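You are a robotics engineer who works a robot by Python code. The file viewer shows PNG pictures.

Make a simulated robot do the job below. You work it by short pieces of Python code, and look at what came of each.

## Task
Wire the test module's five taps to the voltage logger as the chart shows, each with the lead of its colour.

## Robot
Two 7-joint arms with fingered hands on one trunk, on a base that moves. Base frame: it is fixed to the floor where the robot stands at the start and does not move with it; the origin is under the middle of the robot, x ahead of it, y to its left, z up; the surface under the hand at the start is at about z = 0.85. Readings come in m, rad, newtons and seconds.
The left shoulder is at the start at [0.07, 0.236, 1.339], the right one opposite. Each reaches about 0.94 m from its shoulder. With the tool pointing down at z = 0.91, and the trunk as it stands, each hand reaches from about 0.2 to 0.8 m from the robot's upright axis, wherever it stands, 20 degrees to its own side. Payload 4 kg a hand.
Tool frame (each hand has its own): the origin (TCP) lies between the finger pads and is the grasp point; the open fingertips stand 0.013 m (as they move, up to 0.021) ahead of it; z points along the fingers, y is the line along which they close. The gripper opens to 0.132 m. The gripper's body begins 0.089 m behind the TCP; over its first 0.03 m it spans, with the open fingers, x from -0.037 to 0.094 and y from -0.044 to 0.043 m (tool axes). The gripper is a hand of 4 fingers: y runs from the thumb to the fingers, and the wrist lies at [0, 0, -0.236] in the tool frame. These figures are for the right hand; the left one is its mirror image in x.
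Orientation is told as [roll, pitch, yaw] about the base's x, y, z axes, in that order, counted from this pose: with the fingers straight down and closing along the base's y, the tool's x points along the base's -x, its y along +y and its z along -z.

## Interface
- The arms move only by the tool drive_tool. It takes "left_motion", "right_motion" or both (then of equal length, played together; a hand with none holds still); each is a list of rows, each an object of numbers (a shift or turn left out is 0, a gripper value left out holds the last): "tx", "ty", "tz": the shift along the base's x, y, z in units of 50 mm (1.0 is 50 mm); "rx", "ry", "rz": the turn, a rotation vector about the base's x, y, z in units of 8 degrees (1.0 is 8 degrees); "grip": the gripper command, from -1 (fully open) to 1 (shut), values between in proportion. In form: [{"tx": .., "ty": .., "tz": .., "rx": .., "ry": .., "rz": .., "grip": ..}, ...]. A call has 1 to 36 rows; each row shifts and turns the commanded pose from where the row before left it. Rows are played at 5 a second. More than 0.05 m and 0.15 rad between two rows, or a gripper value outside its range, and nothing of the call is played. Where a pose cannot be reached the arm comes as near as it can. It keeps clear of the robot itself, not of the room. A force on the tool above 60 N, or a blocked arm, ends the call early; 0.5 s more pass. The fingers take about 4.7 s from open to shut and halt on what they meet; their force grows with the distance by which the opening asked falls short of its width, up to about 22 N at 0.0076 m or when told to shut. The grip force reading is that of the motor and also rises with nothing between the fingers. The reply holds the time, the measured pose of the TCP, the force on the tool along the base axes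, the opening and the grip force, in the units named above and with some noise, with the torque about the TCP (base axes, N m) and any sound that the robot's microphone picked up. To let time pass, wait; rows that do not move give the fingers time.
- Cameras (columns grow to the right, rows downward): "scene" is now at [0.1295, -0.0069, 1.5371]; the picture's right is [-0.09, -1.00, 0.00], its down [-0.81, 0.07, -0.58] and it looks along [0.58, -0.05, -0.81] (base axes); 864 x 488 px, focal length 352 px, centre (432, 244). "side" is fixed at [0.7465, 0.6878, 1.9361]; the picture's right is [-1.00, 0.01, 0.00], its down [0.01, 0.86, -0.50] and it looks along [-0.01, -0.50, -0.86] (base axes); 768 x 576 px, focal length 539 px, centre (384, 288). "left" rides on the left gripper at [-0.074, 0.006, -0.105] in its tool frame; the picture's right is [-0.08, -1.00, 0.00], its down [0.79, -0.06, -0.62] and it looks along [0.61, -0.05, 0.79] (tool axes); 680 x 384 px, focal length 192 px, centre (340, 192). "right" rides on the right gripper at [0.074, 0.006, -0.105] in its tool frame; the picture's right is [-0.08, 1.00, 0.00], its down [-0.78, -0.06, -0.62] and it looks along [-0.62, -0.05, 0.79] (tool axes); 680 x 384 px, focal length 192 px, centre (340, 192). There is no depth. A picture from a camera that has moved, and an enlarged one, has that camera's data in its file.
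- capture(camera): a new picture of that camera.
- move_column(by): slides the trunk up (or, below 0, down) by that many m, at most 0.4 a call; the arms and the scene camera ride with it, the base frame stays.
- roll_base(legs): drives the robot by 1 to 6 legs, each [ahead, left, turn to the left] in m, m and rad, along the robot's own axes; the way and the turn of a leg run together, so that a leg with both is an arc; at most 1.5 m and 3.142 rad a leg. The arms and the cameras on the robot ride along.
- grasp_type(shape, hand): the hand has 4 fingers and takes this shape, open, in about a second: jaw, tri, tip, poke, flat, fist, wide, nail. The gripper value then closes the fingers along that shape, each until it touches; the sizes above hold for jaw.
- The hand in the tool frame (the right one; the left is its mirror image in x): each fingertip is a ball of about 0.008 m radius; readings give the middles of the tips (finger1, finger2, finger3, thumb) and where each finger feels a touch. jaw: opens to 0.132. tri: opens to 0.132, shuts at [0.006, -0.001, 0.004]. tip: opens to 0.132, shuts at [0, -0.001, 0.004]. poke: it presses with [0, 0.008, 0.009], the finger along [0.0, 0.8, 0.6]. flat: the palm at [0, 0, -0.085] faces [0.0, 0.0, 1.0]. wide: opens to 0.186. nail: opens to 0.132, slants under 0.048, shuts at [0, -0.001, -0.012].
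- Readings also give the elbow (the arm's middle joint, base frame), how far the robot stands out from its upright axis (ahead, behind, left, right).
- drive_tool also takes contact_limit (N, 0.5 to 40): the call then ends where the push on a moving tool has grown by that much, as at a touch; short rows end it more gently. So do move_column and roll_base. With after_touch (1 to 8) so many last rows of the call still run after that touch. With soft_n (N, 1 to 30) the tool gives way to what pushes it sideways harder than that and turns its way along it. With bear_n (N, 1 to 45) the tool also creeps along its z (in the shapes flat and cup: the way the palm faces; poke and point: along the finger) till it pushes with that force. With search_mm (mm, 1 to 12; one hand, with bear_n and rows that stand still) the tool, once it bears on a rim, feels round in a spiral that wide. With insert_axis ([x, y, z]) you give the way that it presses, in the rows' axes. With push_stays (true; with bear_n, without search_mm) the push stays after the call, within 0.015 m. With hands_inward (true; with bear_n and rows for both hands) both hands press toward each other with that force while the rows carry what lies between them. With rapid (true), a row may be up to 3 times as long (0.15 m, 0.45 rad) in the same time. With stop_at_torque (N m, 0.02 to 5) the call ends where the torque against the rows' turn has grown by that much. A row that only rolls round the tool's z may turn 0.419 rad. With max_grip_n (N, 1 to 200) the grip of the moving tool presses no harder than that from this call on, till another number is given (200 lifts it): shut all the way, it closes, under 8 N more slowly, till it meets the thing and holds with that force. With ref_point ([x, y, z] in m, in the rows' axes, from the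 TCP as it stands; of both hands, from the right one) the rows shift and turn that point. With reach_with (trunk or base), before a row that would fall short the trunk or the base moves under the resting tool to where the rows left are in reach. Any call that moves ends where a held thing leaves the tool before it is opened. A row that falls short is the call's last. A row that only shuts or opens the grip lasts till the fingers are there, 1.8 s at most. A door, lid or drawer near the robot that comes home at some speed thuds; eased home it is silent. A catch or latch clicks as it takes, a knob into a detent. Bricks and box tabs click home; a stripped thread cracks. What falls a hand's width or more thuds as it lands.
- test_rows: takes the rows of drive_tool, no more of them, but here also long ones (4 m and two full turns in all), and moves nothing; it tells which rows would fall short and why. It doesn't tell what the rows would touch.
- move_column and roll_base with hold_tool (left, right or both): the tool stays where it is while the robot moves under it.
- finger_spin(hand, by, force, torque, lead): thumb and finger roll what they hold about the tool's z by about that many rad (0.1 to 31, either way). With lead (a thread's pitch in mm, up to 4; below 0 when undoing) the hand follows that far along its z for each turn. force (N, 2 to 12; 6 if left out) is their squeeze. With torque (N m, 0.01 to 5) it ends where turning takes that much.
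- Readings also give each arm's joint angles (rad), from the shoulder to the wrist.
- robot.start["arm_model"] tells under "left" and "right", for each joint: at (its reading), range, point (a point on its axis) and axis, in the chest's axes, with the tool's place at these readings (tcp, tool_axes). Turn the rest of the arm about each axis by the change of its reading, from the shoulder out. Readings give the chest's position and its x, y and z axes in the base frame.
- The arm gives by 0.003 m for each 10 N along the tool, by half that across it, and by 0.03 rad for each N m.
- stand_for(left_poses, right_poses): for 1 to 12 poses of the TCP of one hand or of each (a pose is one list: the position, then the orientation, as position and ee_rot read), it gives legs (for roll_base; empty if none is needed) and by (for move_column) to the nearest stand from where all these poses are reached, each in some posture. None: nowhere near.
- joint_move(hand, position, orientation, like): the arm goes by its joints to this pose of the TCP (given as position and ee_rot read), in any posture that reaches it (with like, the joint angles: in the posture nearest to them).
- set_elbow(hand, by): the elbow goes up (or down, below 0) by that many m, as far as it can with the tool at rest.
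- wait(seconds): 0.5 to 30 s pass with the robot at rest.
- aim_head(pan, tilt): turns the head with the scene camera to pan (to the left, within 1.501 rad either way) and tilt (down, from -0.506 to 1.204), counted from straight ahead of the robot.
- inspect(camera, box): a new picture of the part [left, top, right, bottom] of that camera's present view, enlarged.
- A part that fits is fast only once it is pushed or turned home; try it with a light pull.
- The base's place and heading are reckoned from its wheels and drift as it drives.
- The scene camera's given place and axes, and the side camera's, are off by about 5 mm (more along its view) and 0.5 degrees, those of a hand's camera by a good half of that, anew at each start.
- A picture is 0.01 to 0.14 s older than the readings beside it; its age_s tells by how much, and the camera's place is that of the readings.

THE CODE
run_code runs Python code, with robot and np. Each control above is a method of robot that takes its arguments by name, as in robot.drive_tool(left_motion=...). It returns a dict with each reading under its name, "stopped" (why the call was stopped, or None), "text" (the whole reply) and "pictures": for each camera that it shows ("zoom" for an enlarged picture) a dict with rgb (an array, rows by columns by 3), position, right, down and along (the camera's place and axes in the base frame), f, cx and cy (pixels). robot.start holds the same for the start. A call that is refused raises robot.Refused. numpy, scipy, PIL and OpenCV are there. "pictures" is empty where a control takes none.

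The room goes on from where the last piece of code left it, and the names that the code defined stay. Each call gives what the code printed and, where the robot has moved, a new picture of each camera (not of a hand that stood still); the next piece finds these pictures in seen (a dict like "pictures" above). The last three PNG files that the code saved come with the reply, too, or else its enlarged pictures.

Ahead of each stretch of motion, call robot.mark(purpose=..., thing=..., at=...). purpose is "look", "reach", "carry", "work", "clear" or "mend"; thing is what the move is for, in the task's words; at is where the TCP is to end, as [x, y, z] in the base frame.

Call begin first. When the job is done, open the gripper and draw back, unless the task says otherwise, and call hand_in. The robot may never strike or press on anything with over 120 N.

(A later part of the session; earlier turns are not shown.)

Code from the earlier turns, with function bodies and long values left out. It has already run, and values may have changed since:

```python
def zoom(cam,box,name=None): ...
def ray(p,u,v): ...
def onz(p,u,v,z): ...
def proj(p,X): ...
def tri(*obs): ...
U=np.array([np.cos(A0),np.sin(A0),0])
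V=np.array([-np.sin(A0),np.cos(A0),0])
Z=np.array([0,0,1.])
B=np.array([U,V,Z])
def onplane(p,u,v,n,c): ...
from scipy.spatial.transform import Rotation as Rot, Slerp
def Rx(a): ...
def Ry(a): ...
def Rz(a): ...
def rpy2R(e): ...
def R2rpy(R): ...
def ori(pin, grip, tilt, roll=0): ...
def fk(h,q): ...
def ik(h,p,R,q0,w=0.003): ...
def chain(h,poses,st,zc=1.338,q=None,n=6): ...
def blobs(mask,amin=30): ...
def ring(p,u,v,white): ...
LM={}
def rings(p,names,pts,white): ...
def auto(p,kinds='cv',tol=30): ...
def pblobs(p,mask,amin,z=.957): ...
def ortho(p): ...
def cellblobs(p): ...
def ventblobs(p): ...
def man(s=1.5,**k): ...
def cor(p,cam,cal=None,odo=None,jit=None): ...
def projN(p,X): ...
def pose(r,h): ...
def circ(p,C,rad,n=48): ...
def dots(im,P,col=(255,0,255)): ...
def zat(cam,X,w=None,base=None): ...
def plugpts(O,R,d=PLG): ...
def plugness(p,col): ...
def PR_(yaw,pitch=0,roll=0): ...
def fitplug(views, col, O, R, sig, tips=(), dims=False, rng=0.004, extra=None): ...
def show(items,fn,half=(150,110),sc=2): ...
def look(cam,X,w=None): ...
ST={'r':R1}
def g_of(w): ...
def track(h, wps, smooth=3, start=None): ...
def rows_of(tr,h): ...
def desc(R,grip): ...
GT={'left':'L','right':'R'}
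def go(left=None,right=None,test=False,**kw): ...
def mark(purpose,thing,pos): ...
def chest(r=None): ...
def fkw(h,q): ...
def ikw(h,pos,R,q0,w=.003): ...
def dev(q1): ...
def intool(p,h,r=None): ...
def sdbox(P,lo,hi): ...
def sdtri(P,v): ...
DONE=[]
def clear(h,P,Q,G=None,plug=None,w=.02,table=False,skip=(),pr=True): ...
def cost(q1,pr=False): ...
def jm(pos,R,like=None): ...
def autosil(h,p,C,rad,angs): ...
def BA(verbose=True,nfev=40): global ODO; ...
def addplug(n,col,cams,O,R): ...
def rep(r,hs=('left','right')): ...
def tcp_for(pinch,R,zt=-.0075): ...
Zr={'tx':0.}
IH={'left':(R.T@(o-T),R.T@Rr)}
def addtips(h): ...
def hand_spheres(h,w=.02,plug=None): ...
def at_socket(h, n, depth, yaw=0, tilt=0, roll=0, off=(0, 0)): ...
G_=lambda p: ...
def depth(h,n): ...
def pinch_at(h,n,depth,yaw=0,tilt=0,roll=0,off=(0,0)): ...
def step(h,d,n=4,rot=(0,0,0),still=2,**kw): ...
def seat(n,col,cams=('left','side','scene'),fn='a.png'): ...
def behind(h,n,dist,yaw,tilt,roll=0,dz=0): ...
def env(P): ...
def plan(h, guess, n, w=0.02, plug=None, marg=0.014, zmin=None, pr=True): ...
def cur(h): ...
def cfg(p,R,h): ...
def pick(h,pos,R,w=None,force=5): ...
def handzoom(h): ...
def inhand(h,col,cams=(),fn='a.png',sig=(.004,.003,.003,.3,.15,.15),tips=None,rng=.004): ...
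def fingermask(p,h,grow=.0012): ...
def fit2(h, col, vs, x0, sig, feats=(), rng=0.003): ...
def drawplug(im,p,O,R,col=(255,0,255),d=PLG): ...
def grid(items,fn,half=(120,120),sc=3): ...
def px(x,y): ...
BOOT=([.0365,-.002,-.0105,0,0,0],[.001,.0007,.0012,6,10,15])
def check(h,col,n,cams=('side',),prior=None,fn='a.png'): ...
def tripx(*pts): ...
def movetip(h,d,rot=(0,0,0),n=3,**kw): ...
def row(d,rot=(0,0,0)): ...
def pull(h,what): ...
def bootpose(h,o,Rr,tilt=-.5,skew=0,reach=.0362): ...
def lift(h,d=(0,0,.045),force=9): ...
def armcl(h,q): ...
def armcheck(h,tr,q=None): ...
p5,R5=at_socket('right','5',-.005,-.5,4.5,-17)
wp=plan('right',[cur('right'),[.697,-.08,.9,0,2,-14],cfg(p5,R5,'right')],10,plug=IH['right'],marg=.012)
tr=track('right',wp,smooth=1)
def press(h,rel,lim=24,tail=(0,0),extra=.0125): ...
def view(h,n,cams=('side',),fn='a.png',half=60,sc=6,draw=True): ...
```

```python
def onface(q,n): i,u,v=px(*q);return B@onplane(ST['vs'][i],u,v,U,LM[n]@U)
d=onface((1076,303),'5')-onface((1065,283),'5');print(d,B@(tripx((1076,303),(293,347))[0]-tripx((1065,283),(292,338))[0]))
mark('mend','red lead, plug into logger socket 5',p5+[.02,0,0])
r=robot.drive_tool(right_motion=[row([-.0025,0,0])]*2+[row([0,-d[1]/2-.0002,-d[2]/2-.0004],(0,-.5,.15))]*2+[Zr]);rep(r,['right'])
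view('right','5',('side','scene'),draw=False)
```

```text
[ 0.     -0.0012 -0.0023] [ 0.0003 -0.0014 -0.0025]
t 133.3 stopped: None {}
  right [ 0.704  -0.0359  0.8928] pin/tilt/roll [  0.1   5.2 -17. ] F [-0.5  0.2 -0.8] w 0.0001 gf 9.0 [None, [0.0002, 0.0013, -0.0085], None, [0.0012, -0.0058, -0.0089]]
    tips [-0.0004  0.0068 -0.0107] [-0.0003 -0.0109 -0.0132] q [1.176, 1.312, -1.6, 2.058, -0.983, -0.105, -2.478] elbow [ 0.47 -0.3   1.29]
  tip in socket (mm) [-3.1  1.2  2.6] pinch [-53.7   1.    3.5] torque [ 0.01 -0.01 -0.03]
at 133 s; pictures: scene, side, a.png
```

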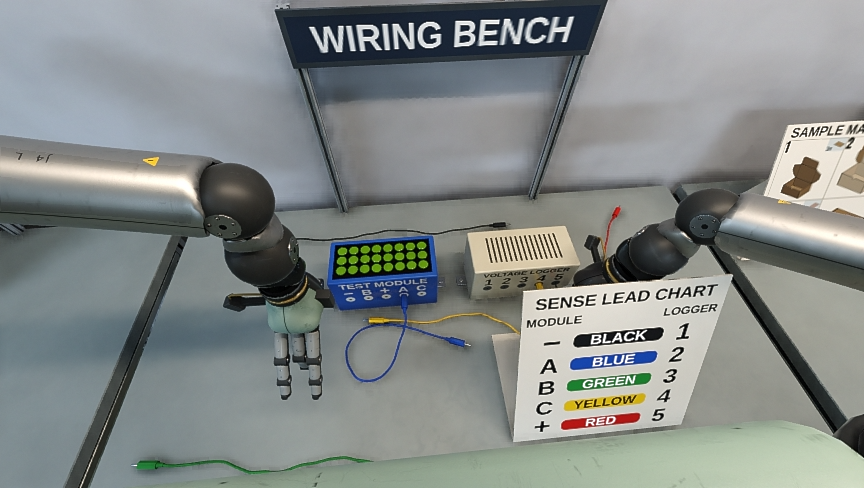

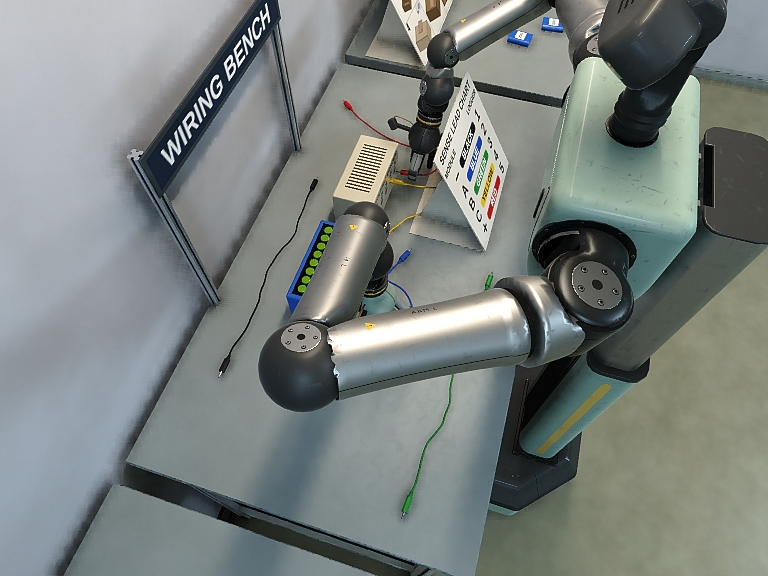

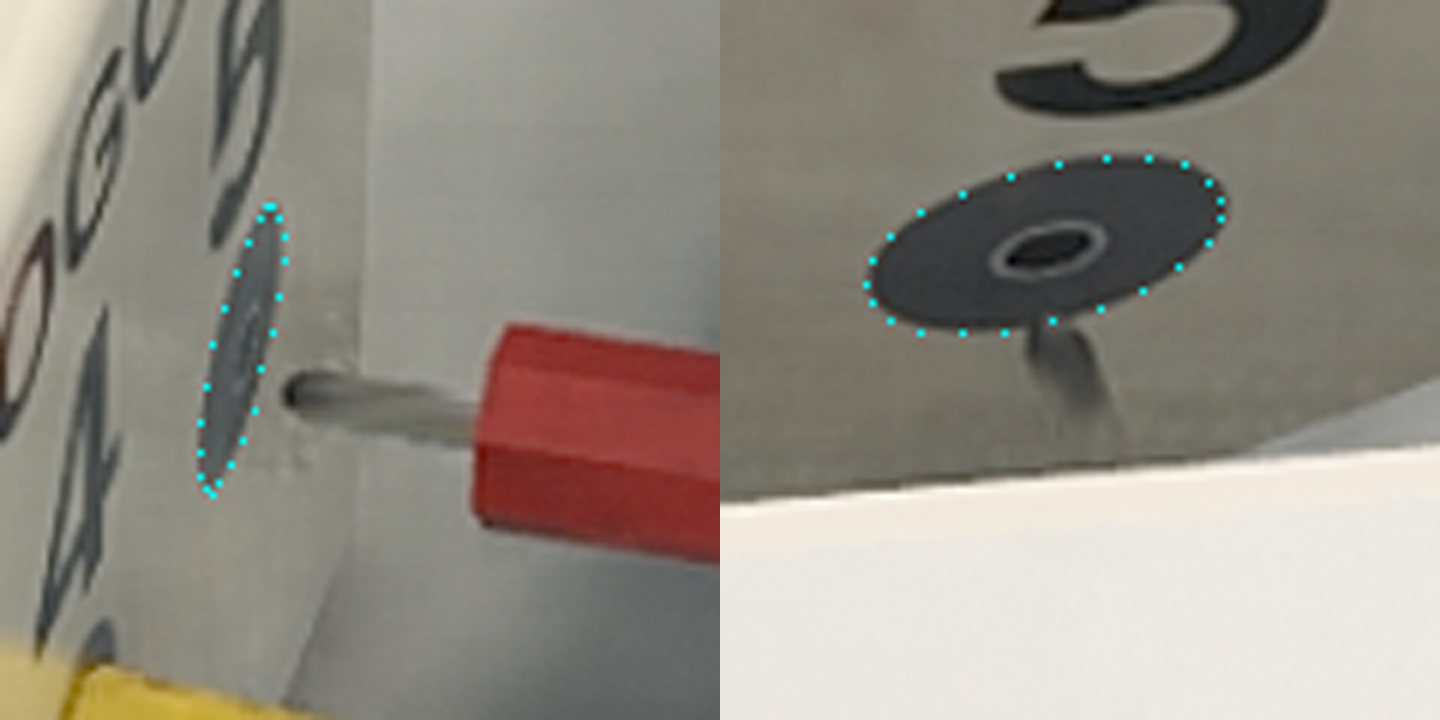

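```python
t_,e1=tripx((283,387),(1050,320));s_,e2=tripx((240,348),(1048,249));print(B@(t_-s_),e1,e2,B@(s_-LM['5']))
T,R=pose(ST['r'],'right');print('tip in hand',R.T@(t_-s_+LM['5']-T),IH['right'][0]+IH['right'][1][:,0]*.014)
vs=[cor(handzoom('right'),'right'),ST['vs'][0]];o,Rr=T+R@IH['right'][0],R@IH['right'][1]
grid([(p,o,Rr,o-Rr[:,0]*.025) for p in vs],'a.png',(130,130),3)
b_=zoom('side',[380,100,480,215],'b.png')
```

```text
[-0.0029  0.0001 -0.0024] [0.0, 0.0] [0.0001, 0.0001] [ 0.0002 -0.0004 -0.0004]
tip in hand [ 0.0502 -0.0014  0.0001] [ 0.0504 -0.0039 -0.0044]
at 133 s; pictures: a.png, b.png
```

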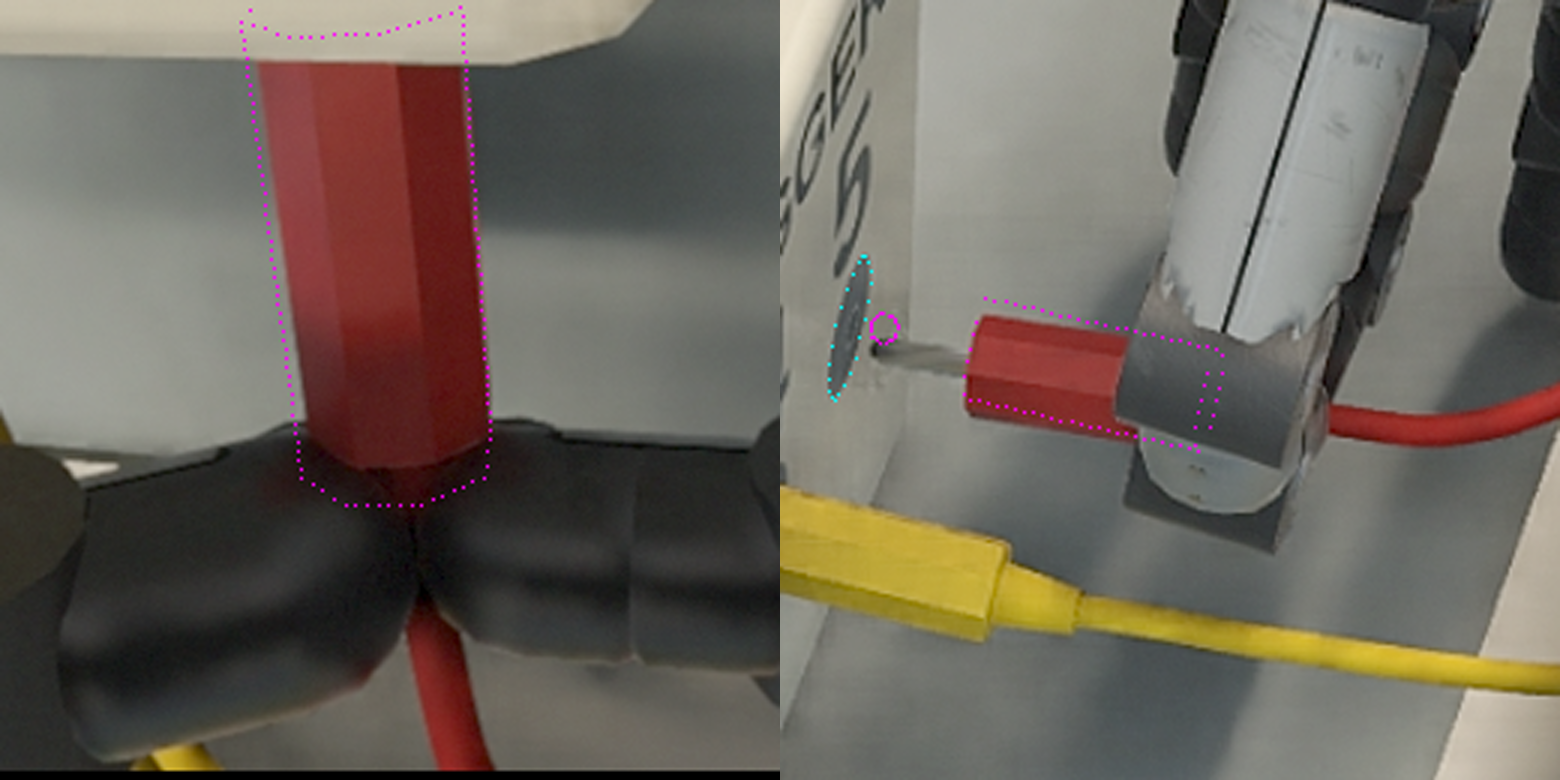

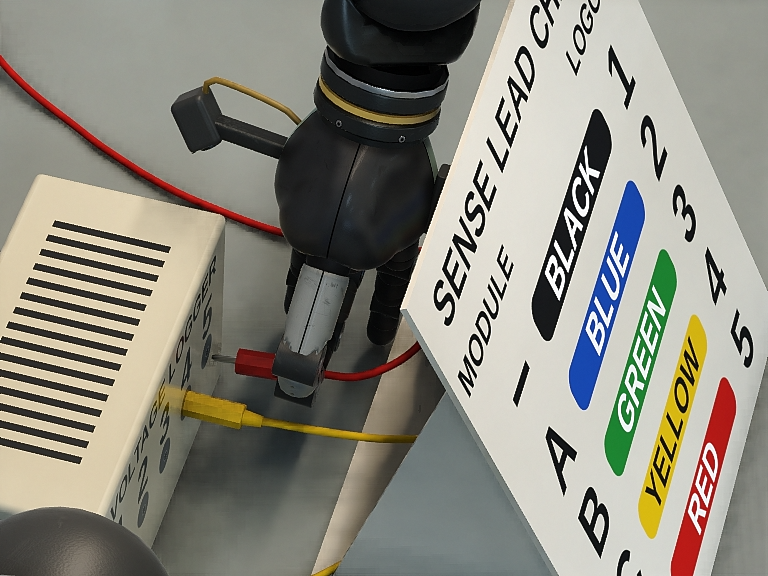

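```python
def settip(h,tip,z=None):
    O,Rp=IH[h];k=O-Rp[:,0]*(O[0]/Rp[0,0])
    if z is not None: k[2]=z
    a=(tip-k)/np.linalg.norm(tip-k);Q=Rot.align_vectors([a],[Rp[:,0]])[0].as_matrix();IH[h]=(tip-a*.014,Q@Rp)
settip('right',R.T@(t_-s_+LM['5']-T),-.0087)
r=movetip('right',[.0017,-.0001,.0025],rot=(0,-.8,.25),n=3,still=0,contact_limit=3)
view('right','5',('side','scene'),draw=False)
```

```text
t 134.3 stopped: None {}
  right [ 0.7048 -0.0365  0.8947] pin/tilt/roll [  0.9   6.1 -17. ] F [-0.  -1.3 -0.2] w 0.0001 gf 9.0 [None, [-0.0003, 0.0011, -0.0088], None, [0.0011, -0.0052, -0.009]]
    tips [-0.0004  0.0068 -0.0107] [-0.0003 -0.0109 -0.0132] q [1.176, 1.321, -1.599, 2.066, -0.974, -0.112, -2.492] elbow [ 0.47 -0.3   1.29]
  tip in socket (mm) [-2.1 -0.1  0.2] pinch [-52.9   0.7   4.3] torque [-0.03 -0.01 -0.02]
at 134 s; pictures: scene, side, a.png
```

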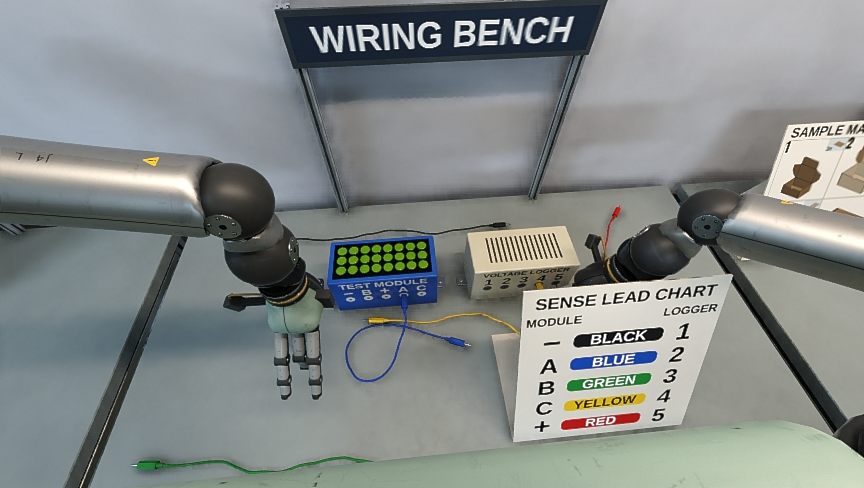

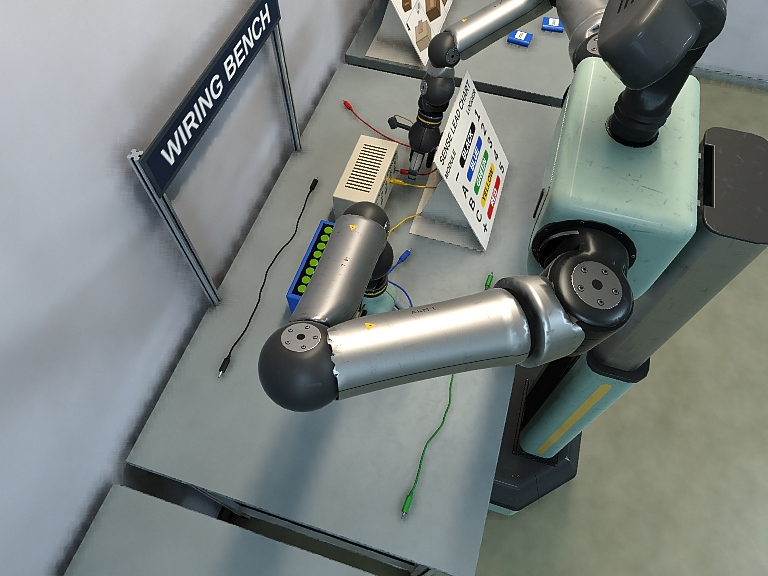

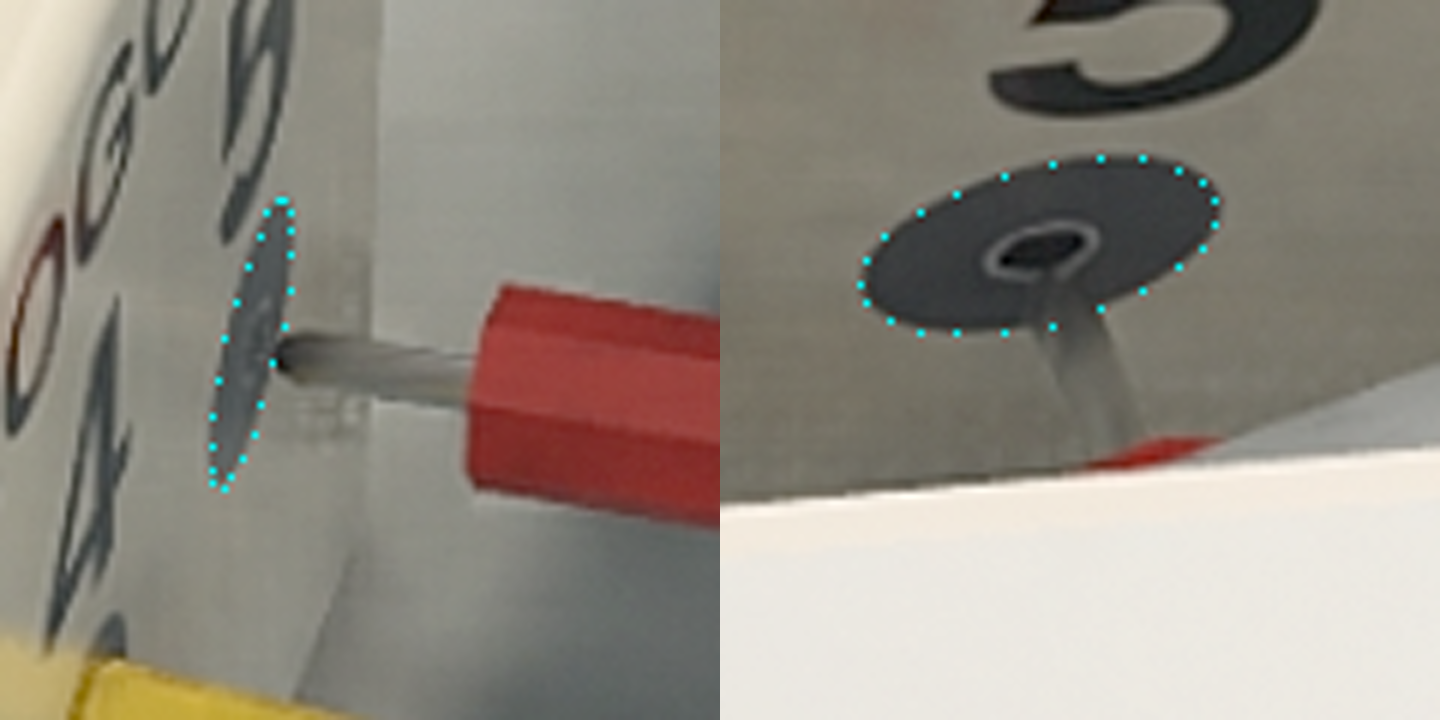

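```python
print(B@(tripx((274,351),(1050,272))[0]-tripx((251,344),(1042,250))[0]))
def enter(h,n,rel,dep=.0055):
    rows=[]
    if rel[0]<-.0015 or np.hypot(rel[1],rel[2])>.0003: rows=[row([(-rel[0]-.0012)/2,-rel[1]/2,-rel[2]/2])]*2+[row([.0002,0,0])];d0=.001
    else: d0=-rel[0]
    rows+=[row([(dep+d0)/5,0,0])]*5
    r=robot.drive_tool(**{h+'_motion':rows},contact_limit=5);rep(r,[h]);return depth(h,n)
def home(h,n,lim=24,extra=.0125):
    T,R=pose(ST['r'],h);O,Rp=IH[h];k=B@(T+R@(O-Rp[:,0]*(O[0]/Rp[0,0]))-LM[n]);d=B@(T+R@(O+Rp[:,0]*.014)-LM[n])
    F=(B@np.array(ST['r'][h+'_contact_force']))[0];go_=.014-d[0]+extra+F*.00056;lat=-(k[1:]-d[1:])*.85
    rows=[{**row([.0012,lat[0]/4,lat[1]/4]),'grip':1.}]*4+[row([(go_-.0048)/9,0,0])]*9+[Zr]*2
    r=robot.drive_tool(**{h+'_motion':rows},contact_limit=lim,max_grip_n=13);rep(r,[h]);depth(h,n);return r
mark('work','red lead, plug into logger socket 5',p5+[.02,0,0])
d=enter('right','5',[-.0014,0,0])
if d[0]>.002: r=home('right','5')
```

```text
[-0.0015  0.0001  0.0001]
t 135.8 stopped: None {}
  right [ 0.7112 -0.0357  0.8943] pin/tilt/roll [  0.9   6.1 -17. ] F [-3.1  0.7  0.5] w 0.0001 gf 13.0 [None, [0.0, 0.0012, -0.0085], None, [0.0006, -0.0046, -0.0088]]
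    tips [-0.0004  0.0068 -0.0107] [-0.0003 -0.0109 -0.0132] q [1.178, 1.306, -1.595, 2.047, -0.981, -0.105, -2.492] elbow [ 0.47 -0.3   1.29]
  tip in socket (mm) [ 4.3  0.7 -0.2] pinch [-46.6   1.5   3.9] torque [-0.01 -0.03 -0.02]
t 138.9 stopped: None {'left_mean force': [-0.21, 0.27, -0.03], 'right_mean force': [-20.02, 8.39, 3.47], 'heard': 'snap'}
  right [ 0.7221 -0.0353  0.8904] pin/tilt/roll [  1.    5.8 -17. ] F [-22.7   2.6   3.4] w 0.0006 gf 5.3 [None, [0.0013, 0.0015, -0.0093], None, [0.0047, -0.0075, -0.0082]]
    tips [ 0.      0.0062 -0.0118] [-0.0001 -0.0126 -0.0129] q [1.178, 1.265, -1.59, 1.99, -0.988, -0.087, -2.508] elbow [ 0.49 -0.29  1.28]
  tip in socket (mm) [15.2  1.3 -4.4] pinch [-35.6   1.9   0. ] torque [-0.01 -0.25  0.11]
at 139 s; pictures: scene, right, side
```

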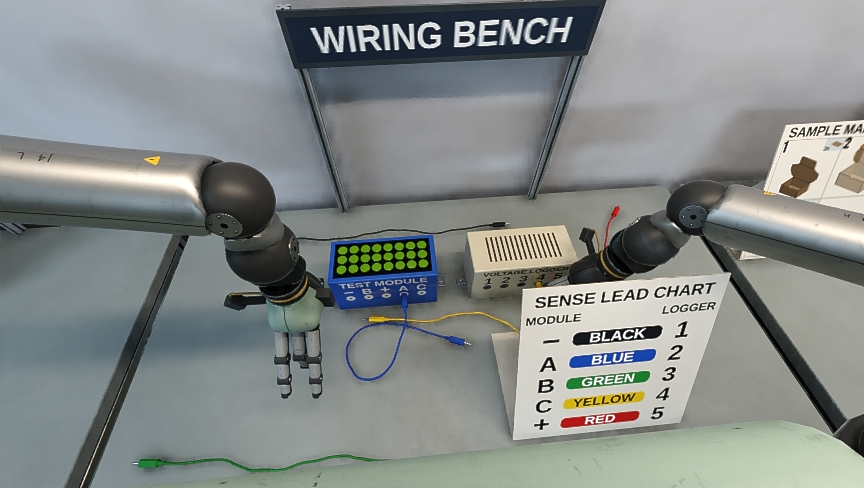

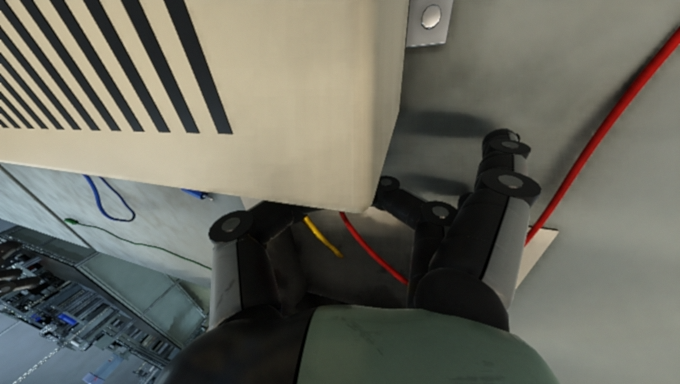

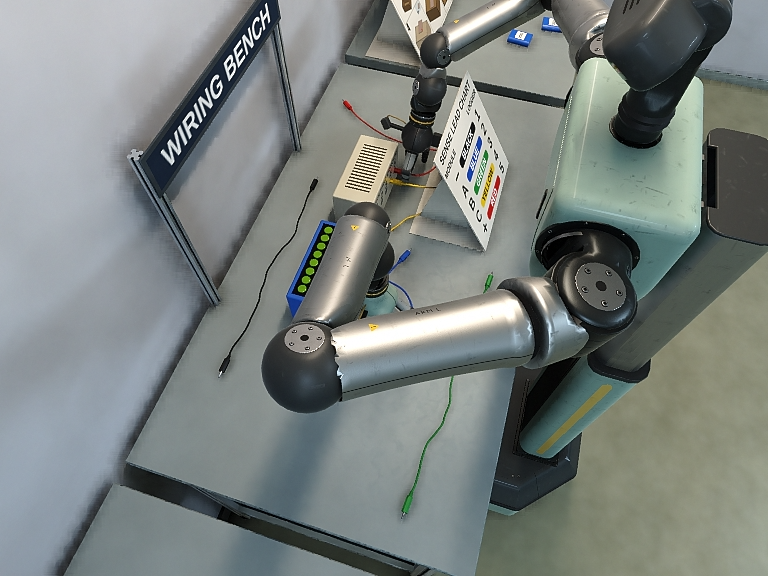

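```python
def pull(h,what):
    r=ST['r'];F=B@np.array(r.get(h+'_mean force') if not r['stopped'] else r[h+'_contact_force'])
    mark('work',what+', light pull',B@pose(r,h)[0]-[.001,0,0])
    r=step(h,[(F[0]-3.6)*.00063,0,0],4);F=B@np.array(r[h+'_mean force']);print('pull',F);return F[0]
def release(h,goal,n,via=(),w=.014,back=.003):
    c=cur(h);T,R=pose(ST['r'],h);up=np.array(c[:3])+[-back,0,0]-B@R[:,2]*.018
    wp=plan(h,[[*up,*c[3:]],*via,goal],n,w=.016,pr=False);wp[0]=(*wp[0][:2],.016,1)
    tr=track(h,[(c[:3],R,w,1),(up,R,None,3)]+wp,smooth=1);clear(h,*tr,table=True);armcheck(h,tr);return tr
if pull('right','red lead, plug in logger socket 5')>1.5:
    DONE.append('5');park=[.695,-.17,.925,-50,0,0]
    tr=release('right',park,11,w=.016)
    mark('clear','red lead, plug in logger socket 5',park[:3]);r=go(right=tr)
    it=seat('5','red',('side','scene','right'))
```

```text
t 140.6 stopped: None {'left_mean force': [-0.07, 0.22, 0.02], 'right_mean force': [2.93, -0.21, 0.85]}
  right [ 0.7202 -0.0362  0.8912] pin/tilt/roll [  0.8   6.4 -17. ] F [3.2 0.8 0. ] w 0.0 gf 5.6 [None, [0.0002, 0.0018, -0.0077], None, [0.0013, -0.0046, -0.0084]]
    tips [ 0.      0.0062 -0.0118] [-0.0007 -0.0107 -0.0127] q [1.169, 1.292, -1.587, 2.025, -0.976, -0.105, -2.498] elbow [ 0.48 -0.3   1.28]
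pull [2.8503 0.7107 0.85  ]
right clear {'logger': (0.018, 'palm', 1), 'board': (0.0126, 'wrist', 4), 'rib2': (0.021, 'idle', 9), 'plug4': (0.0061, 'thumb', 1), 'plug5': (0.0022, 'thumb', 0), 'table': (0.0115, 'idle', 1)}
arm clearance 0.013 ik err 0.000 [ 1.27  1.37 -1.54  1.95 -1.35 -0.15 -1.7 ] elbow [ 0.4587 -0.3079  1.3041]
t 144.7 stopped: None {}
  right [ 0.6923 -0.1709  0.9258] pin/tilt/roll [-49.8   0.1  -0.1] F [-0.2 -0.1 -0.2] w 0.0161 gf 0.1 None
    tips [-0.0005  0.0161 -0.0106] [-0.0002 -0.0177 -0.0126] q [1.236, 1.386, -1.497, 1.969, -1.353, -0.157, -1.707] elbow [ 0.46 -0.31  1.3 ]
at 145 s; pictures: scene, right, side, a.png
```

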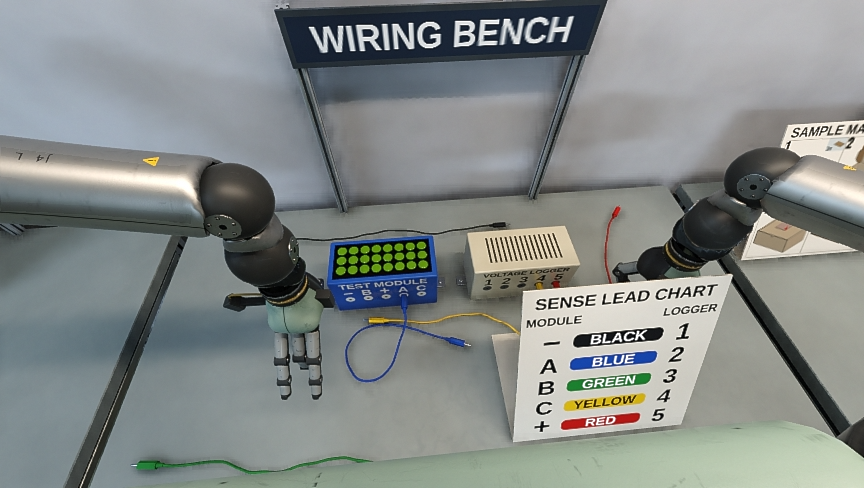

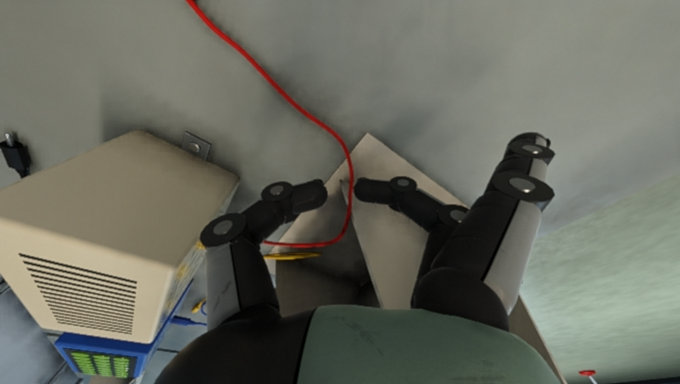

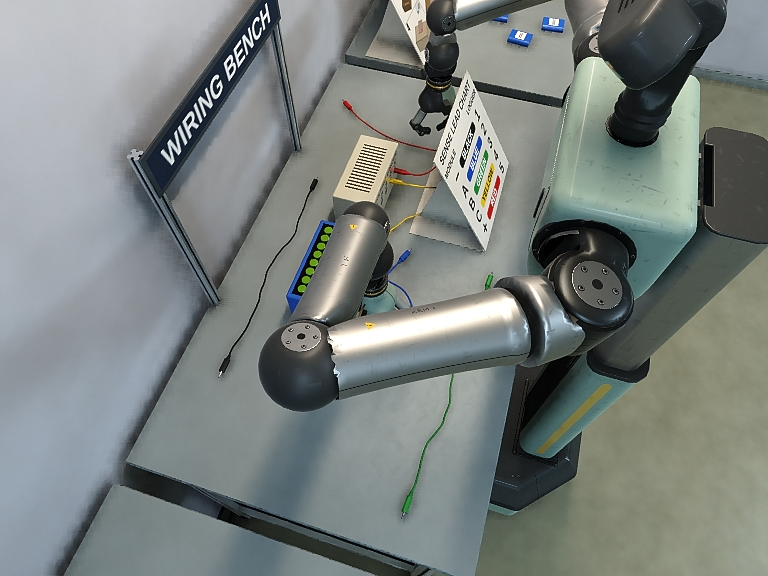

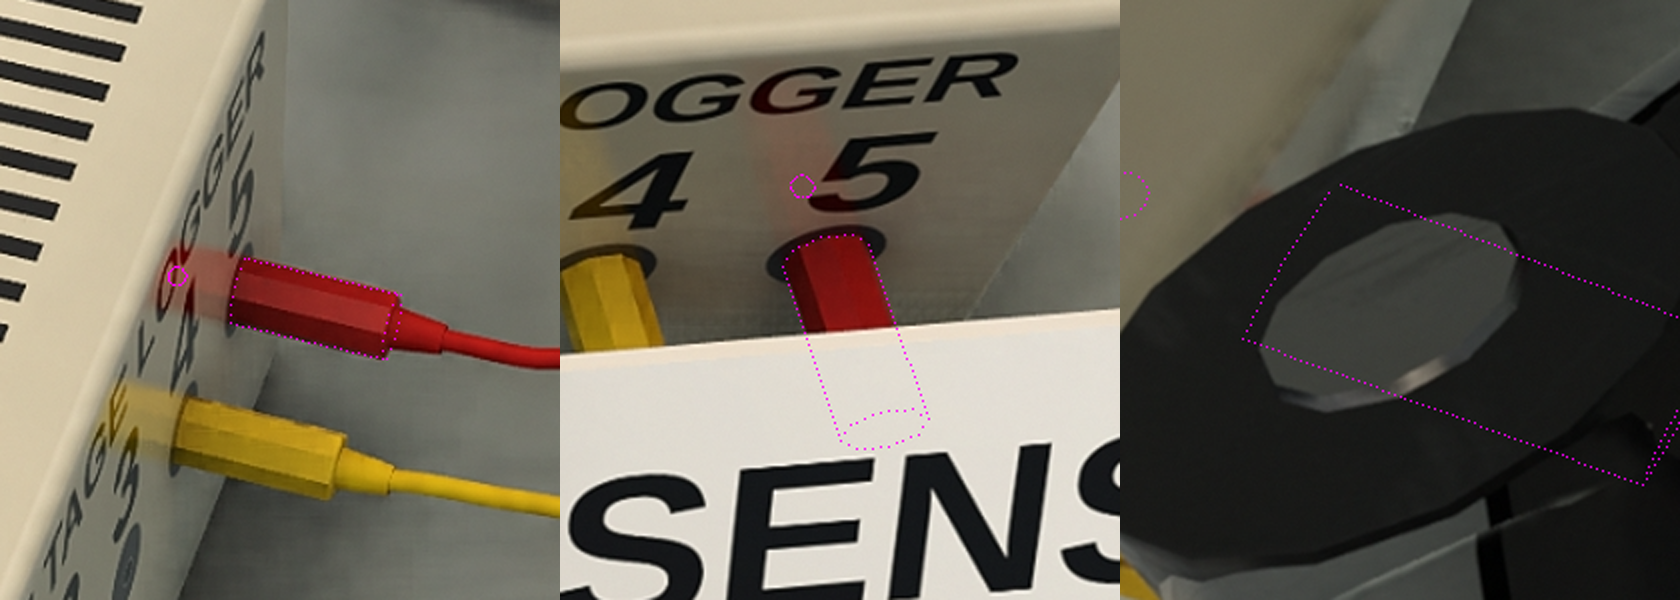

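```python
def locate(col,g,hd,cams,fn='a.png',ys=.15):
    O=B.T@np.array([*g,.856]);it=[];o,Rr=O,PR_(hd)
    for c in cams:
        p=look(c,o-Rr[:,0]*.01,140 if c in('left','right') else None)
        for rg in (.007,.003): o,Rr=fitplug([p],col,np.r_[o[:2],.856],Rr,[.01,.01,.0002,.3,.01,ys],rng=rg)
        it.append((p,o,Rr))
    show(it,fn,(150,170),2);return o,Rr
o,Rr=locate('green',[.455,.176],-90,['side','left']);G2=(o,Rr)
GT['left']='R';pg,Rg=bootpose('left',o,Rr)
IH['left']=(np.array([.0362,-.002,-.0105]),np.diag([1.,-1,-1]))
for ro in (18,22,26,30):
    p3,R3=at_socket('left','3',.015,0,3,ro);clear('left',[B.T@p3],[R3],plug=IH['left'],skip=('pin','plug'))
p3,R3=at_socket('left','3',-.005,0,3,26)
tl=track('left',[([.50,.26,.92],Rg,.016,12),(pg,Rg,None,3),([.6,.25,.92],ori(-30,'R',0,10),None,9),([.69,.15,.92],ori(0,'R',0,25),None,5),(p3,R3,None,4)],smooth=1)
armcheck('left',tl);go(left=tl,test=True)
```

```text
green front [0.4555 0.1744 0.856 ] yaw -94.9 pitch -0.2 roll 3.1 [69] 
green front [0.4555 0.1744 0.856 ] yaw -94.9 pitch -0.3 roll 0.0 [69] 
green front [0.4567 0.1786 0.8561] yaw -96.0 pitch -0.9 roll 19.4 [31] 
green front [0.4564 0.1783 0.8559] yaw -97.4 pitch -1.9 roll 10.1 [29] 
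left clear {'logger': (0.003, 'palm', 0), 'board': (0.0296, 'wrist', 0), 'rib1': (-0.0046, 'cam', 0), 'plug4': (0.0018, 'finger', 0), 'plug5': (0.0004, 'idle', 0)}
left clear {'logger': (0.0012, 'palm', 0), 'rib1': (-0.0002, 'cam', 0), 'plug4': (0.0035, 'finger', 0), 'plug5': (0.0047, 'idle', 0)}
left clear {'logger': (0.0002, 'palm', 0), 'rib1': (0.0049, 'cam', 0), 'plug4': (0.0052, 'finger', 0), 'plug5': (0.0094, 'idle', 0)}
left clear {'logger': (0.0001, 'palm', 0), 'rib1': (0.0103, 'cam', 0), 'plug4': (0.007, 'finger', 0), 'plug5': (0.0143, 'idle', 0)}
arm clearance 0.016 ik err 0.000 [ 1.27 -0.07 -1.76  1.48 -0.9  -0.29  1.42] elbow [0.6864 0.4432 1.2284]
33 left hand would fall short: row 15 (row 15: the arm would meet the robot's body; short by 0.028 m and 0.0 rad; another posture of the arm reaches the last pose; with reach_with the robot looks for a place from which the rows are in reach)
left fingertips at the last pose, as now bent (base frame): [[0.626, -0.268, 0.944], [0.661, -0.24, 0.908], [0.67, -0.281, 0.946], [0.691, -0.147, 0.862]]
at 145 s; pictures: scene, side, a.png
```

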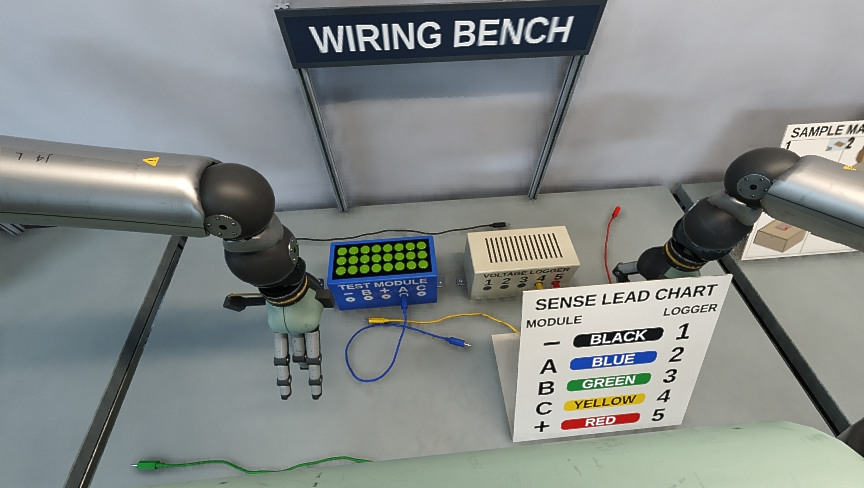

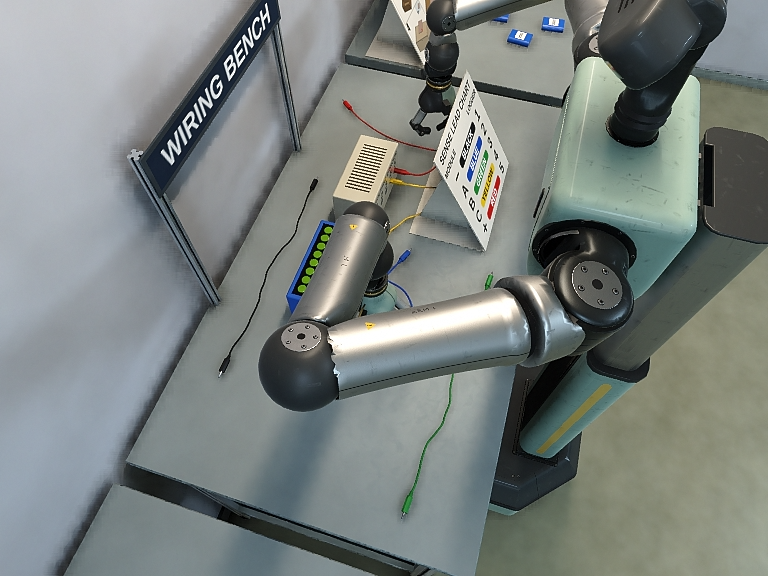

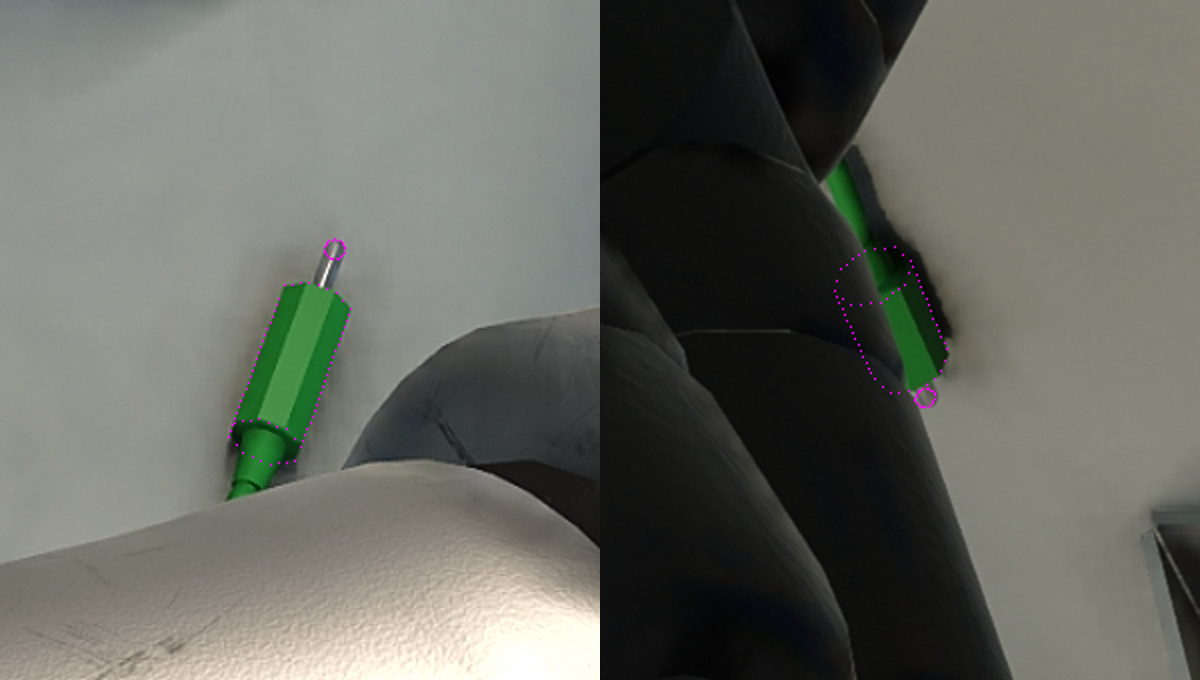

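```python
G2=(B.T@np.array([.4555,.1755,.856]),PR_(-95));pg,Rg=bootpose('left',*G2)
tl=track('left',[([.50,.26,.92],Rg,.016,12),(pg+[0,0,.03],Rg,None,3),(pg,Rg,None,1)],smooth=1);go(left=tl,test=True)
Rg2=ori(-95,'R',0,4);go(left=track('left',[([.50,.26,.92],Rg2,.016,12),(pg+[0,0,.03],Rg2,None,3),(pg,Rg2,None,1)],smooth=1),test=True)
for dz in (.06,.12): go(left=track('left',[([.50,.26,.92-dz],Rg,.016,12),(pg+[0,0,.03-dz],Rg,None,3),(pg-[0,0,dz],Rg,None,1)],smooth=1),test=True)
print(robot.stand_for(left_poses=[list(B.T@pg)+list(R2rpy(Rg))])['text'])
```

```text
16 left hand would fall short: row 14, 15 (row 14: the arm would meet the robot's body; short by 0.004 m and 0.0 rad; another posture of the arm reaches the last pose; with reach_with the robot looks for a place from which the rows are in reach)
left fingertips at the last pose, as now bent (base frame): [[0.414, 0.119, 0.862], [0.45, 0.078, 0.845], [0.396, 0.076, 0.862], [0.55, 0.036, 0.846]]
16 every row is in reach
left fingertips at the last pose, as now bent (base frame): [[0.415, 0.118, 0.869], [0.45, 0.078, 0.848], [0.397, 0.076, 0.869], [0.549, 0.036, 0.842]]
16 every row is in reach
left fingertips at the last pose, as now bent (base frame): [[0.414, 0.119, 0.802], [0.45, 0.078, 0.785], [0.396, 0.076, 0.802], [0.55, 0.036, 0.786]]
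16 every row is in reach
left fingertips at the last pose, as now bent (base frame): [[0.414, 0.119, 0.742], [0.45, 0.078, 0.725], [0.396, 0.076, 0.742], [0.55, 0.036, 0.726]]
legs: []
by: 0.0
at 145 s; pictures: scene, side
```

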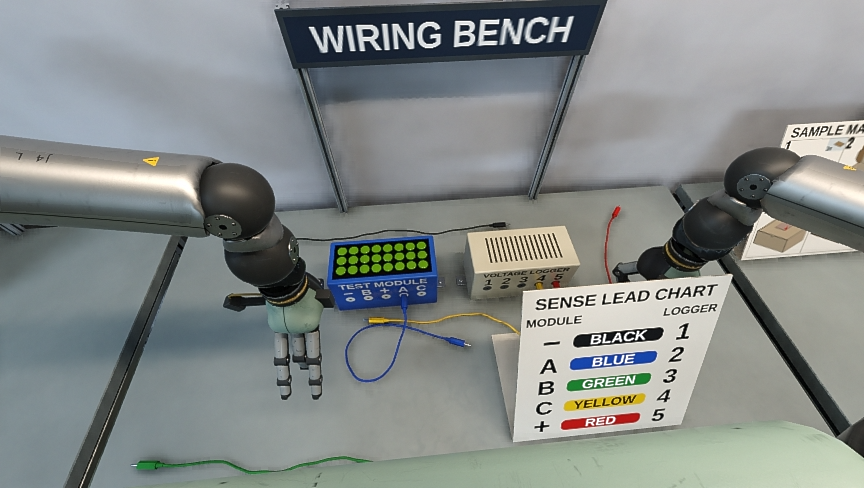

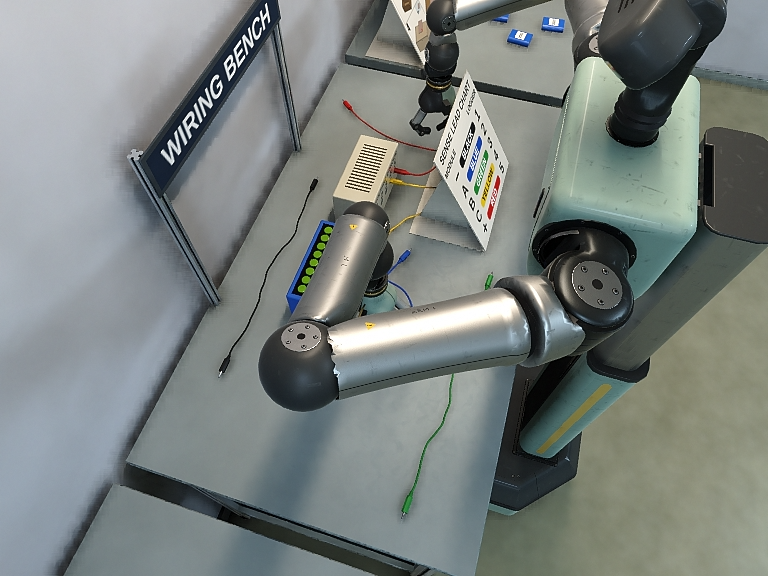

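```python
def bootpose(h,o,Rr,tilt=-.5,skew=0,reach=.036,roll=.3):
    a=B@Rr[:,0];hd=np.degrees(np.arctan2(a[1],a[0]));R=ori(hd+skew,GT[h],tilt,roll);c=B@o-np.array([np.cos(np.radians(hd)),np.sin(np.radians(hd)),0])*reach;c[2]=.856
    return c-B@R@np.array([0,-.0018,-.0075]),R
pg,Rg=bootpose('left',*G2,tilt=1.5,roll=2);Rh=ori(-95,'R',1.5,4)
wps=[([.51,.26,.915],Rh,.016,13),(pg+[.003,0,.03],Rh,None,3)]
txt=robot.test_rows(left_motion=rows_of(track('left',wps+[(pg+[0,0,.012],Rg,None,2),(pg,Rg,None,2),(pg+[-.003,0,0],Rg,None,1)],smooth=1),'left'))['text'];print(txt)
if txt.startswith('every'):
    mark('reach','green lead, plug for the logger',pg);r=go(left=track('left',wps,smooth=3))
    G2=locate('green',[.4555,.1755],-95,['left'])
```

```text
every row is in reach
left fingertips at the last pose, as now bent (base frame): [[0.412, 0.12, 0.864], [0.448, 0.079, 0.846], [0.394, 0.078, 0.866], [0.547, 0.037, 0.844]]
t 148.7 stopped: None {}
  left [0.4592 0.2118 0.8796] pin/tilt/roll [-95.    1.4   3.6] F [-0.  -0.2 -0.3] w 0.0162 gf 0.0 None
    tips [ 0.0006  0.0159 -0.011 ] [ 0.0001 -0.0181 -0.0111] q [1.442, -0.241, -2.033, 2.164, -1.213, -0.314, 0.703] elbow [0.68 0.39 1.28]
green front [0.4564 0.1746 0.8559] yaw -95.0 pitch -0.5 roll 2.3 [92] 
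green front [0.4563 0.1747 0.8559] yaw -95.0 pitch -0.9 roll -2.6 [92]
at 149 s; pictures: scene, left, side, a.png
```

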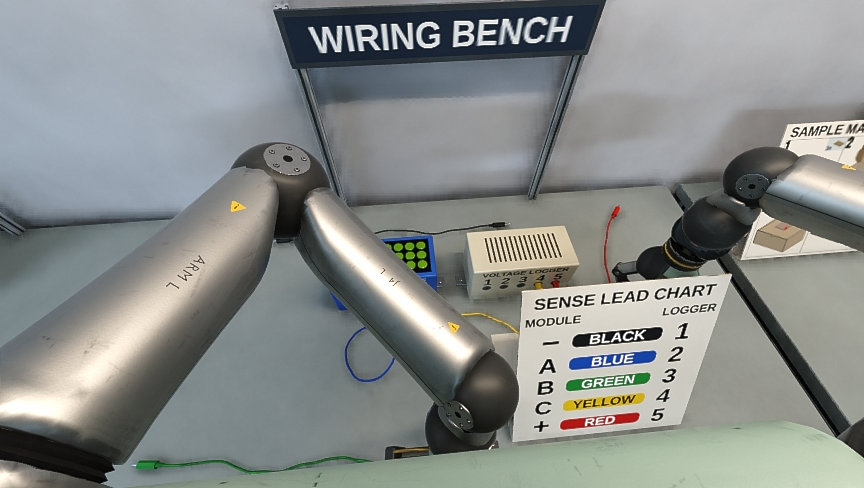

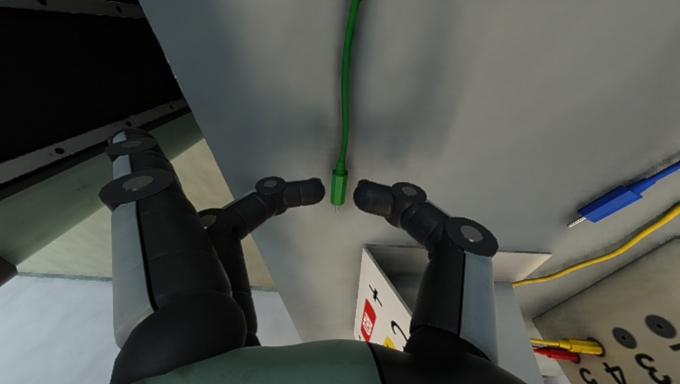

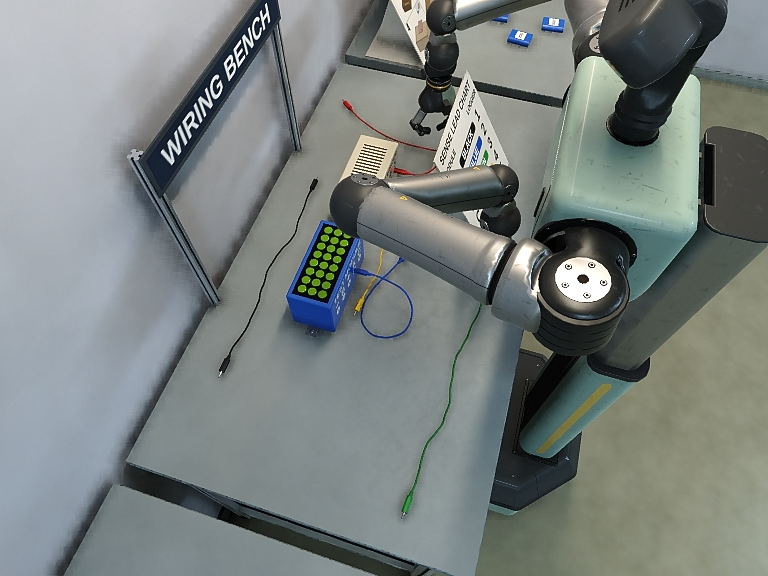

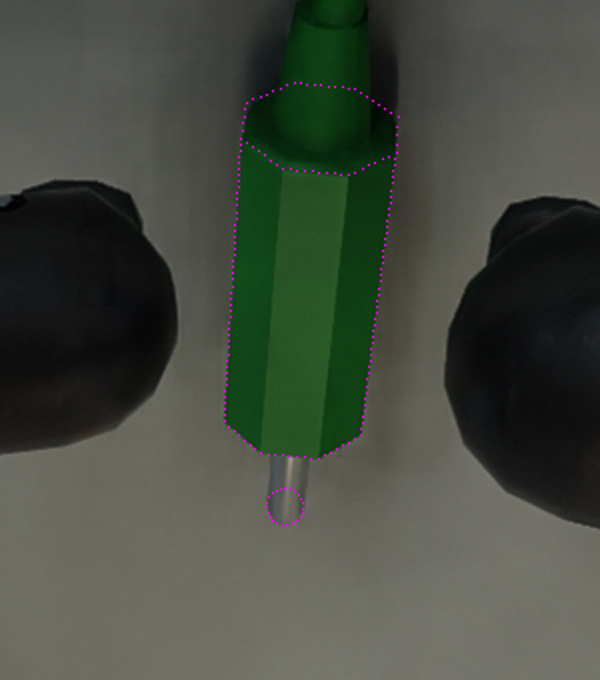

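```python
pg,Rg=bootpose('left',*G2,tilt=1.2,roll=1.8,reach=.0357)
r=pick('left',pg,Rg)
def held(h): r=ST['r'];t=r.get(h+'_touch');return bool(t and t[1] and t[3] and t[1][2]<-.006 and t[3][2]<-.006)
if held('left'):
    mark('carry','green lead, plug for logger socket 3',p3)
    T,R=pose(r,'left');b=B@T
    r=go(left=track('left',[(b+[.004,0,.024],R,None,3),(b+[.03,.01,.05],R,None,2)],smooth=1),max_grip_n=9)
    check('left','green',None,cams=(),prior=BOOT)
```

```text
t 150.6 stopped: None {}
  left [0.4593 0.2091 0.8513] pin/tilt/roll [-95.1   1.3   2.2] F [0.7 0.8 0.6] w 0.0162 gf 0.0 None
    tips [ 0.0006  0.0159 -0.011 ] [ 0.0001 -0.0181 -0.0111] q [1.388, -0.272, -2.107, 2.103, -1.189, -0.384, 0.677] elbow [0.68 0.38 1.26]
t 151.7 stopped: None {'left_mean force': [1.03, -0.54, 3.71], 'right_mean force': [0.21, 0.21, 0.07]}
  left [0.4589 0.2074 0.848 ] pin/tilt/roll [-95.1   1.3   2. ] F [ 1.3 -0.3  4.3] w 0.0163 gf 0.2 [None, None, None, [-0.0005, -0.0184, -0.0037]]
    tips [ 0.0006  0.0159 -0.011 ] [-0.0003 -0.0181 -0.0135] q [1.379, -0.272, -2.115, 2.094, -1.183, -0.391, 0.67] elbow [0.68 0.38 1.26]
t 153.2 stopped: None {'left_mean force': [0.04, -0.08, 3.6], 'right_mean force': [-0.11, -0.01, 0.01]}
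  left [0.4561 0.2076 0.8467] pin/tilt/roll [-95.2   1.3   2.6] F [-2.7  0.6  4.5] w 0.0037 gf 5.1 [[-0.0229, 0.094, 0.001], [0.0021, 0.0021, -0.0106], [0.0225, 0.0931, 0.0014], [0.0021, -0.0061, -0.0103]]
    tips [-0.0001  0.0068 -0.0108] [ 0.0006 -0.0125 -0.0132] q [1.379, -0.269, -2.114, 2.093, -1.178, -0.382, 0.661] elbow [0.68 0.38 1.25]
t 154.7 stopped: None {}
  left [0.4873 0.2174 0.8971] pin/tilt/roll [-95.1   1.3   2.4] F [ 0.3 -0.6 -0.6] w 0.002 gf 4.4 [None, [0.0015, 0.0009, -0.0104], None, [0.0004, -0.005, -0.0094]]
    tips [-0.0001  0.0072 -0.011 ] [ 0.0006 -0.0125 -0.0132] q [1.496, -0.178, -1.991, 2.19, -1.232, -0.279, 0.665] elbow [0.7  0.41 1.29]
reach 0.0359 y -0.0038 z -0.0103 yaw -0.6 pitch -10.2 roll 2.1 [46] tip [0.4863 0.1682 0.8996]
at 155 s; pictures: scene, left, side, a.png
```

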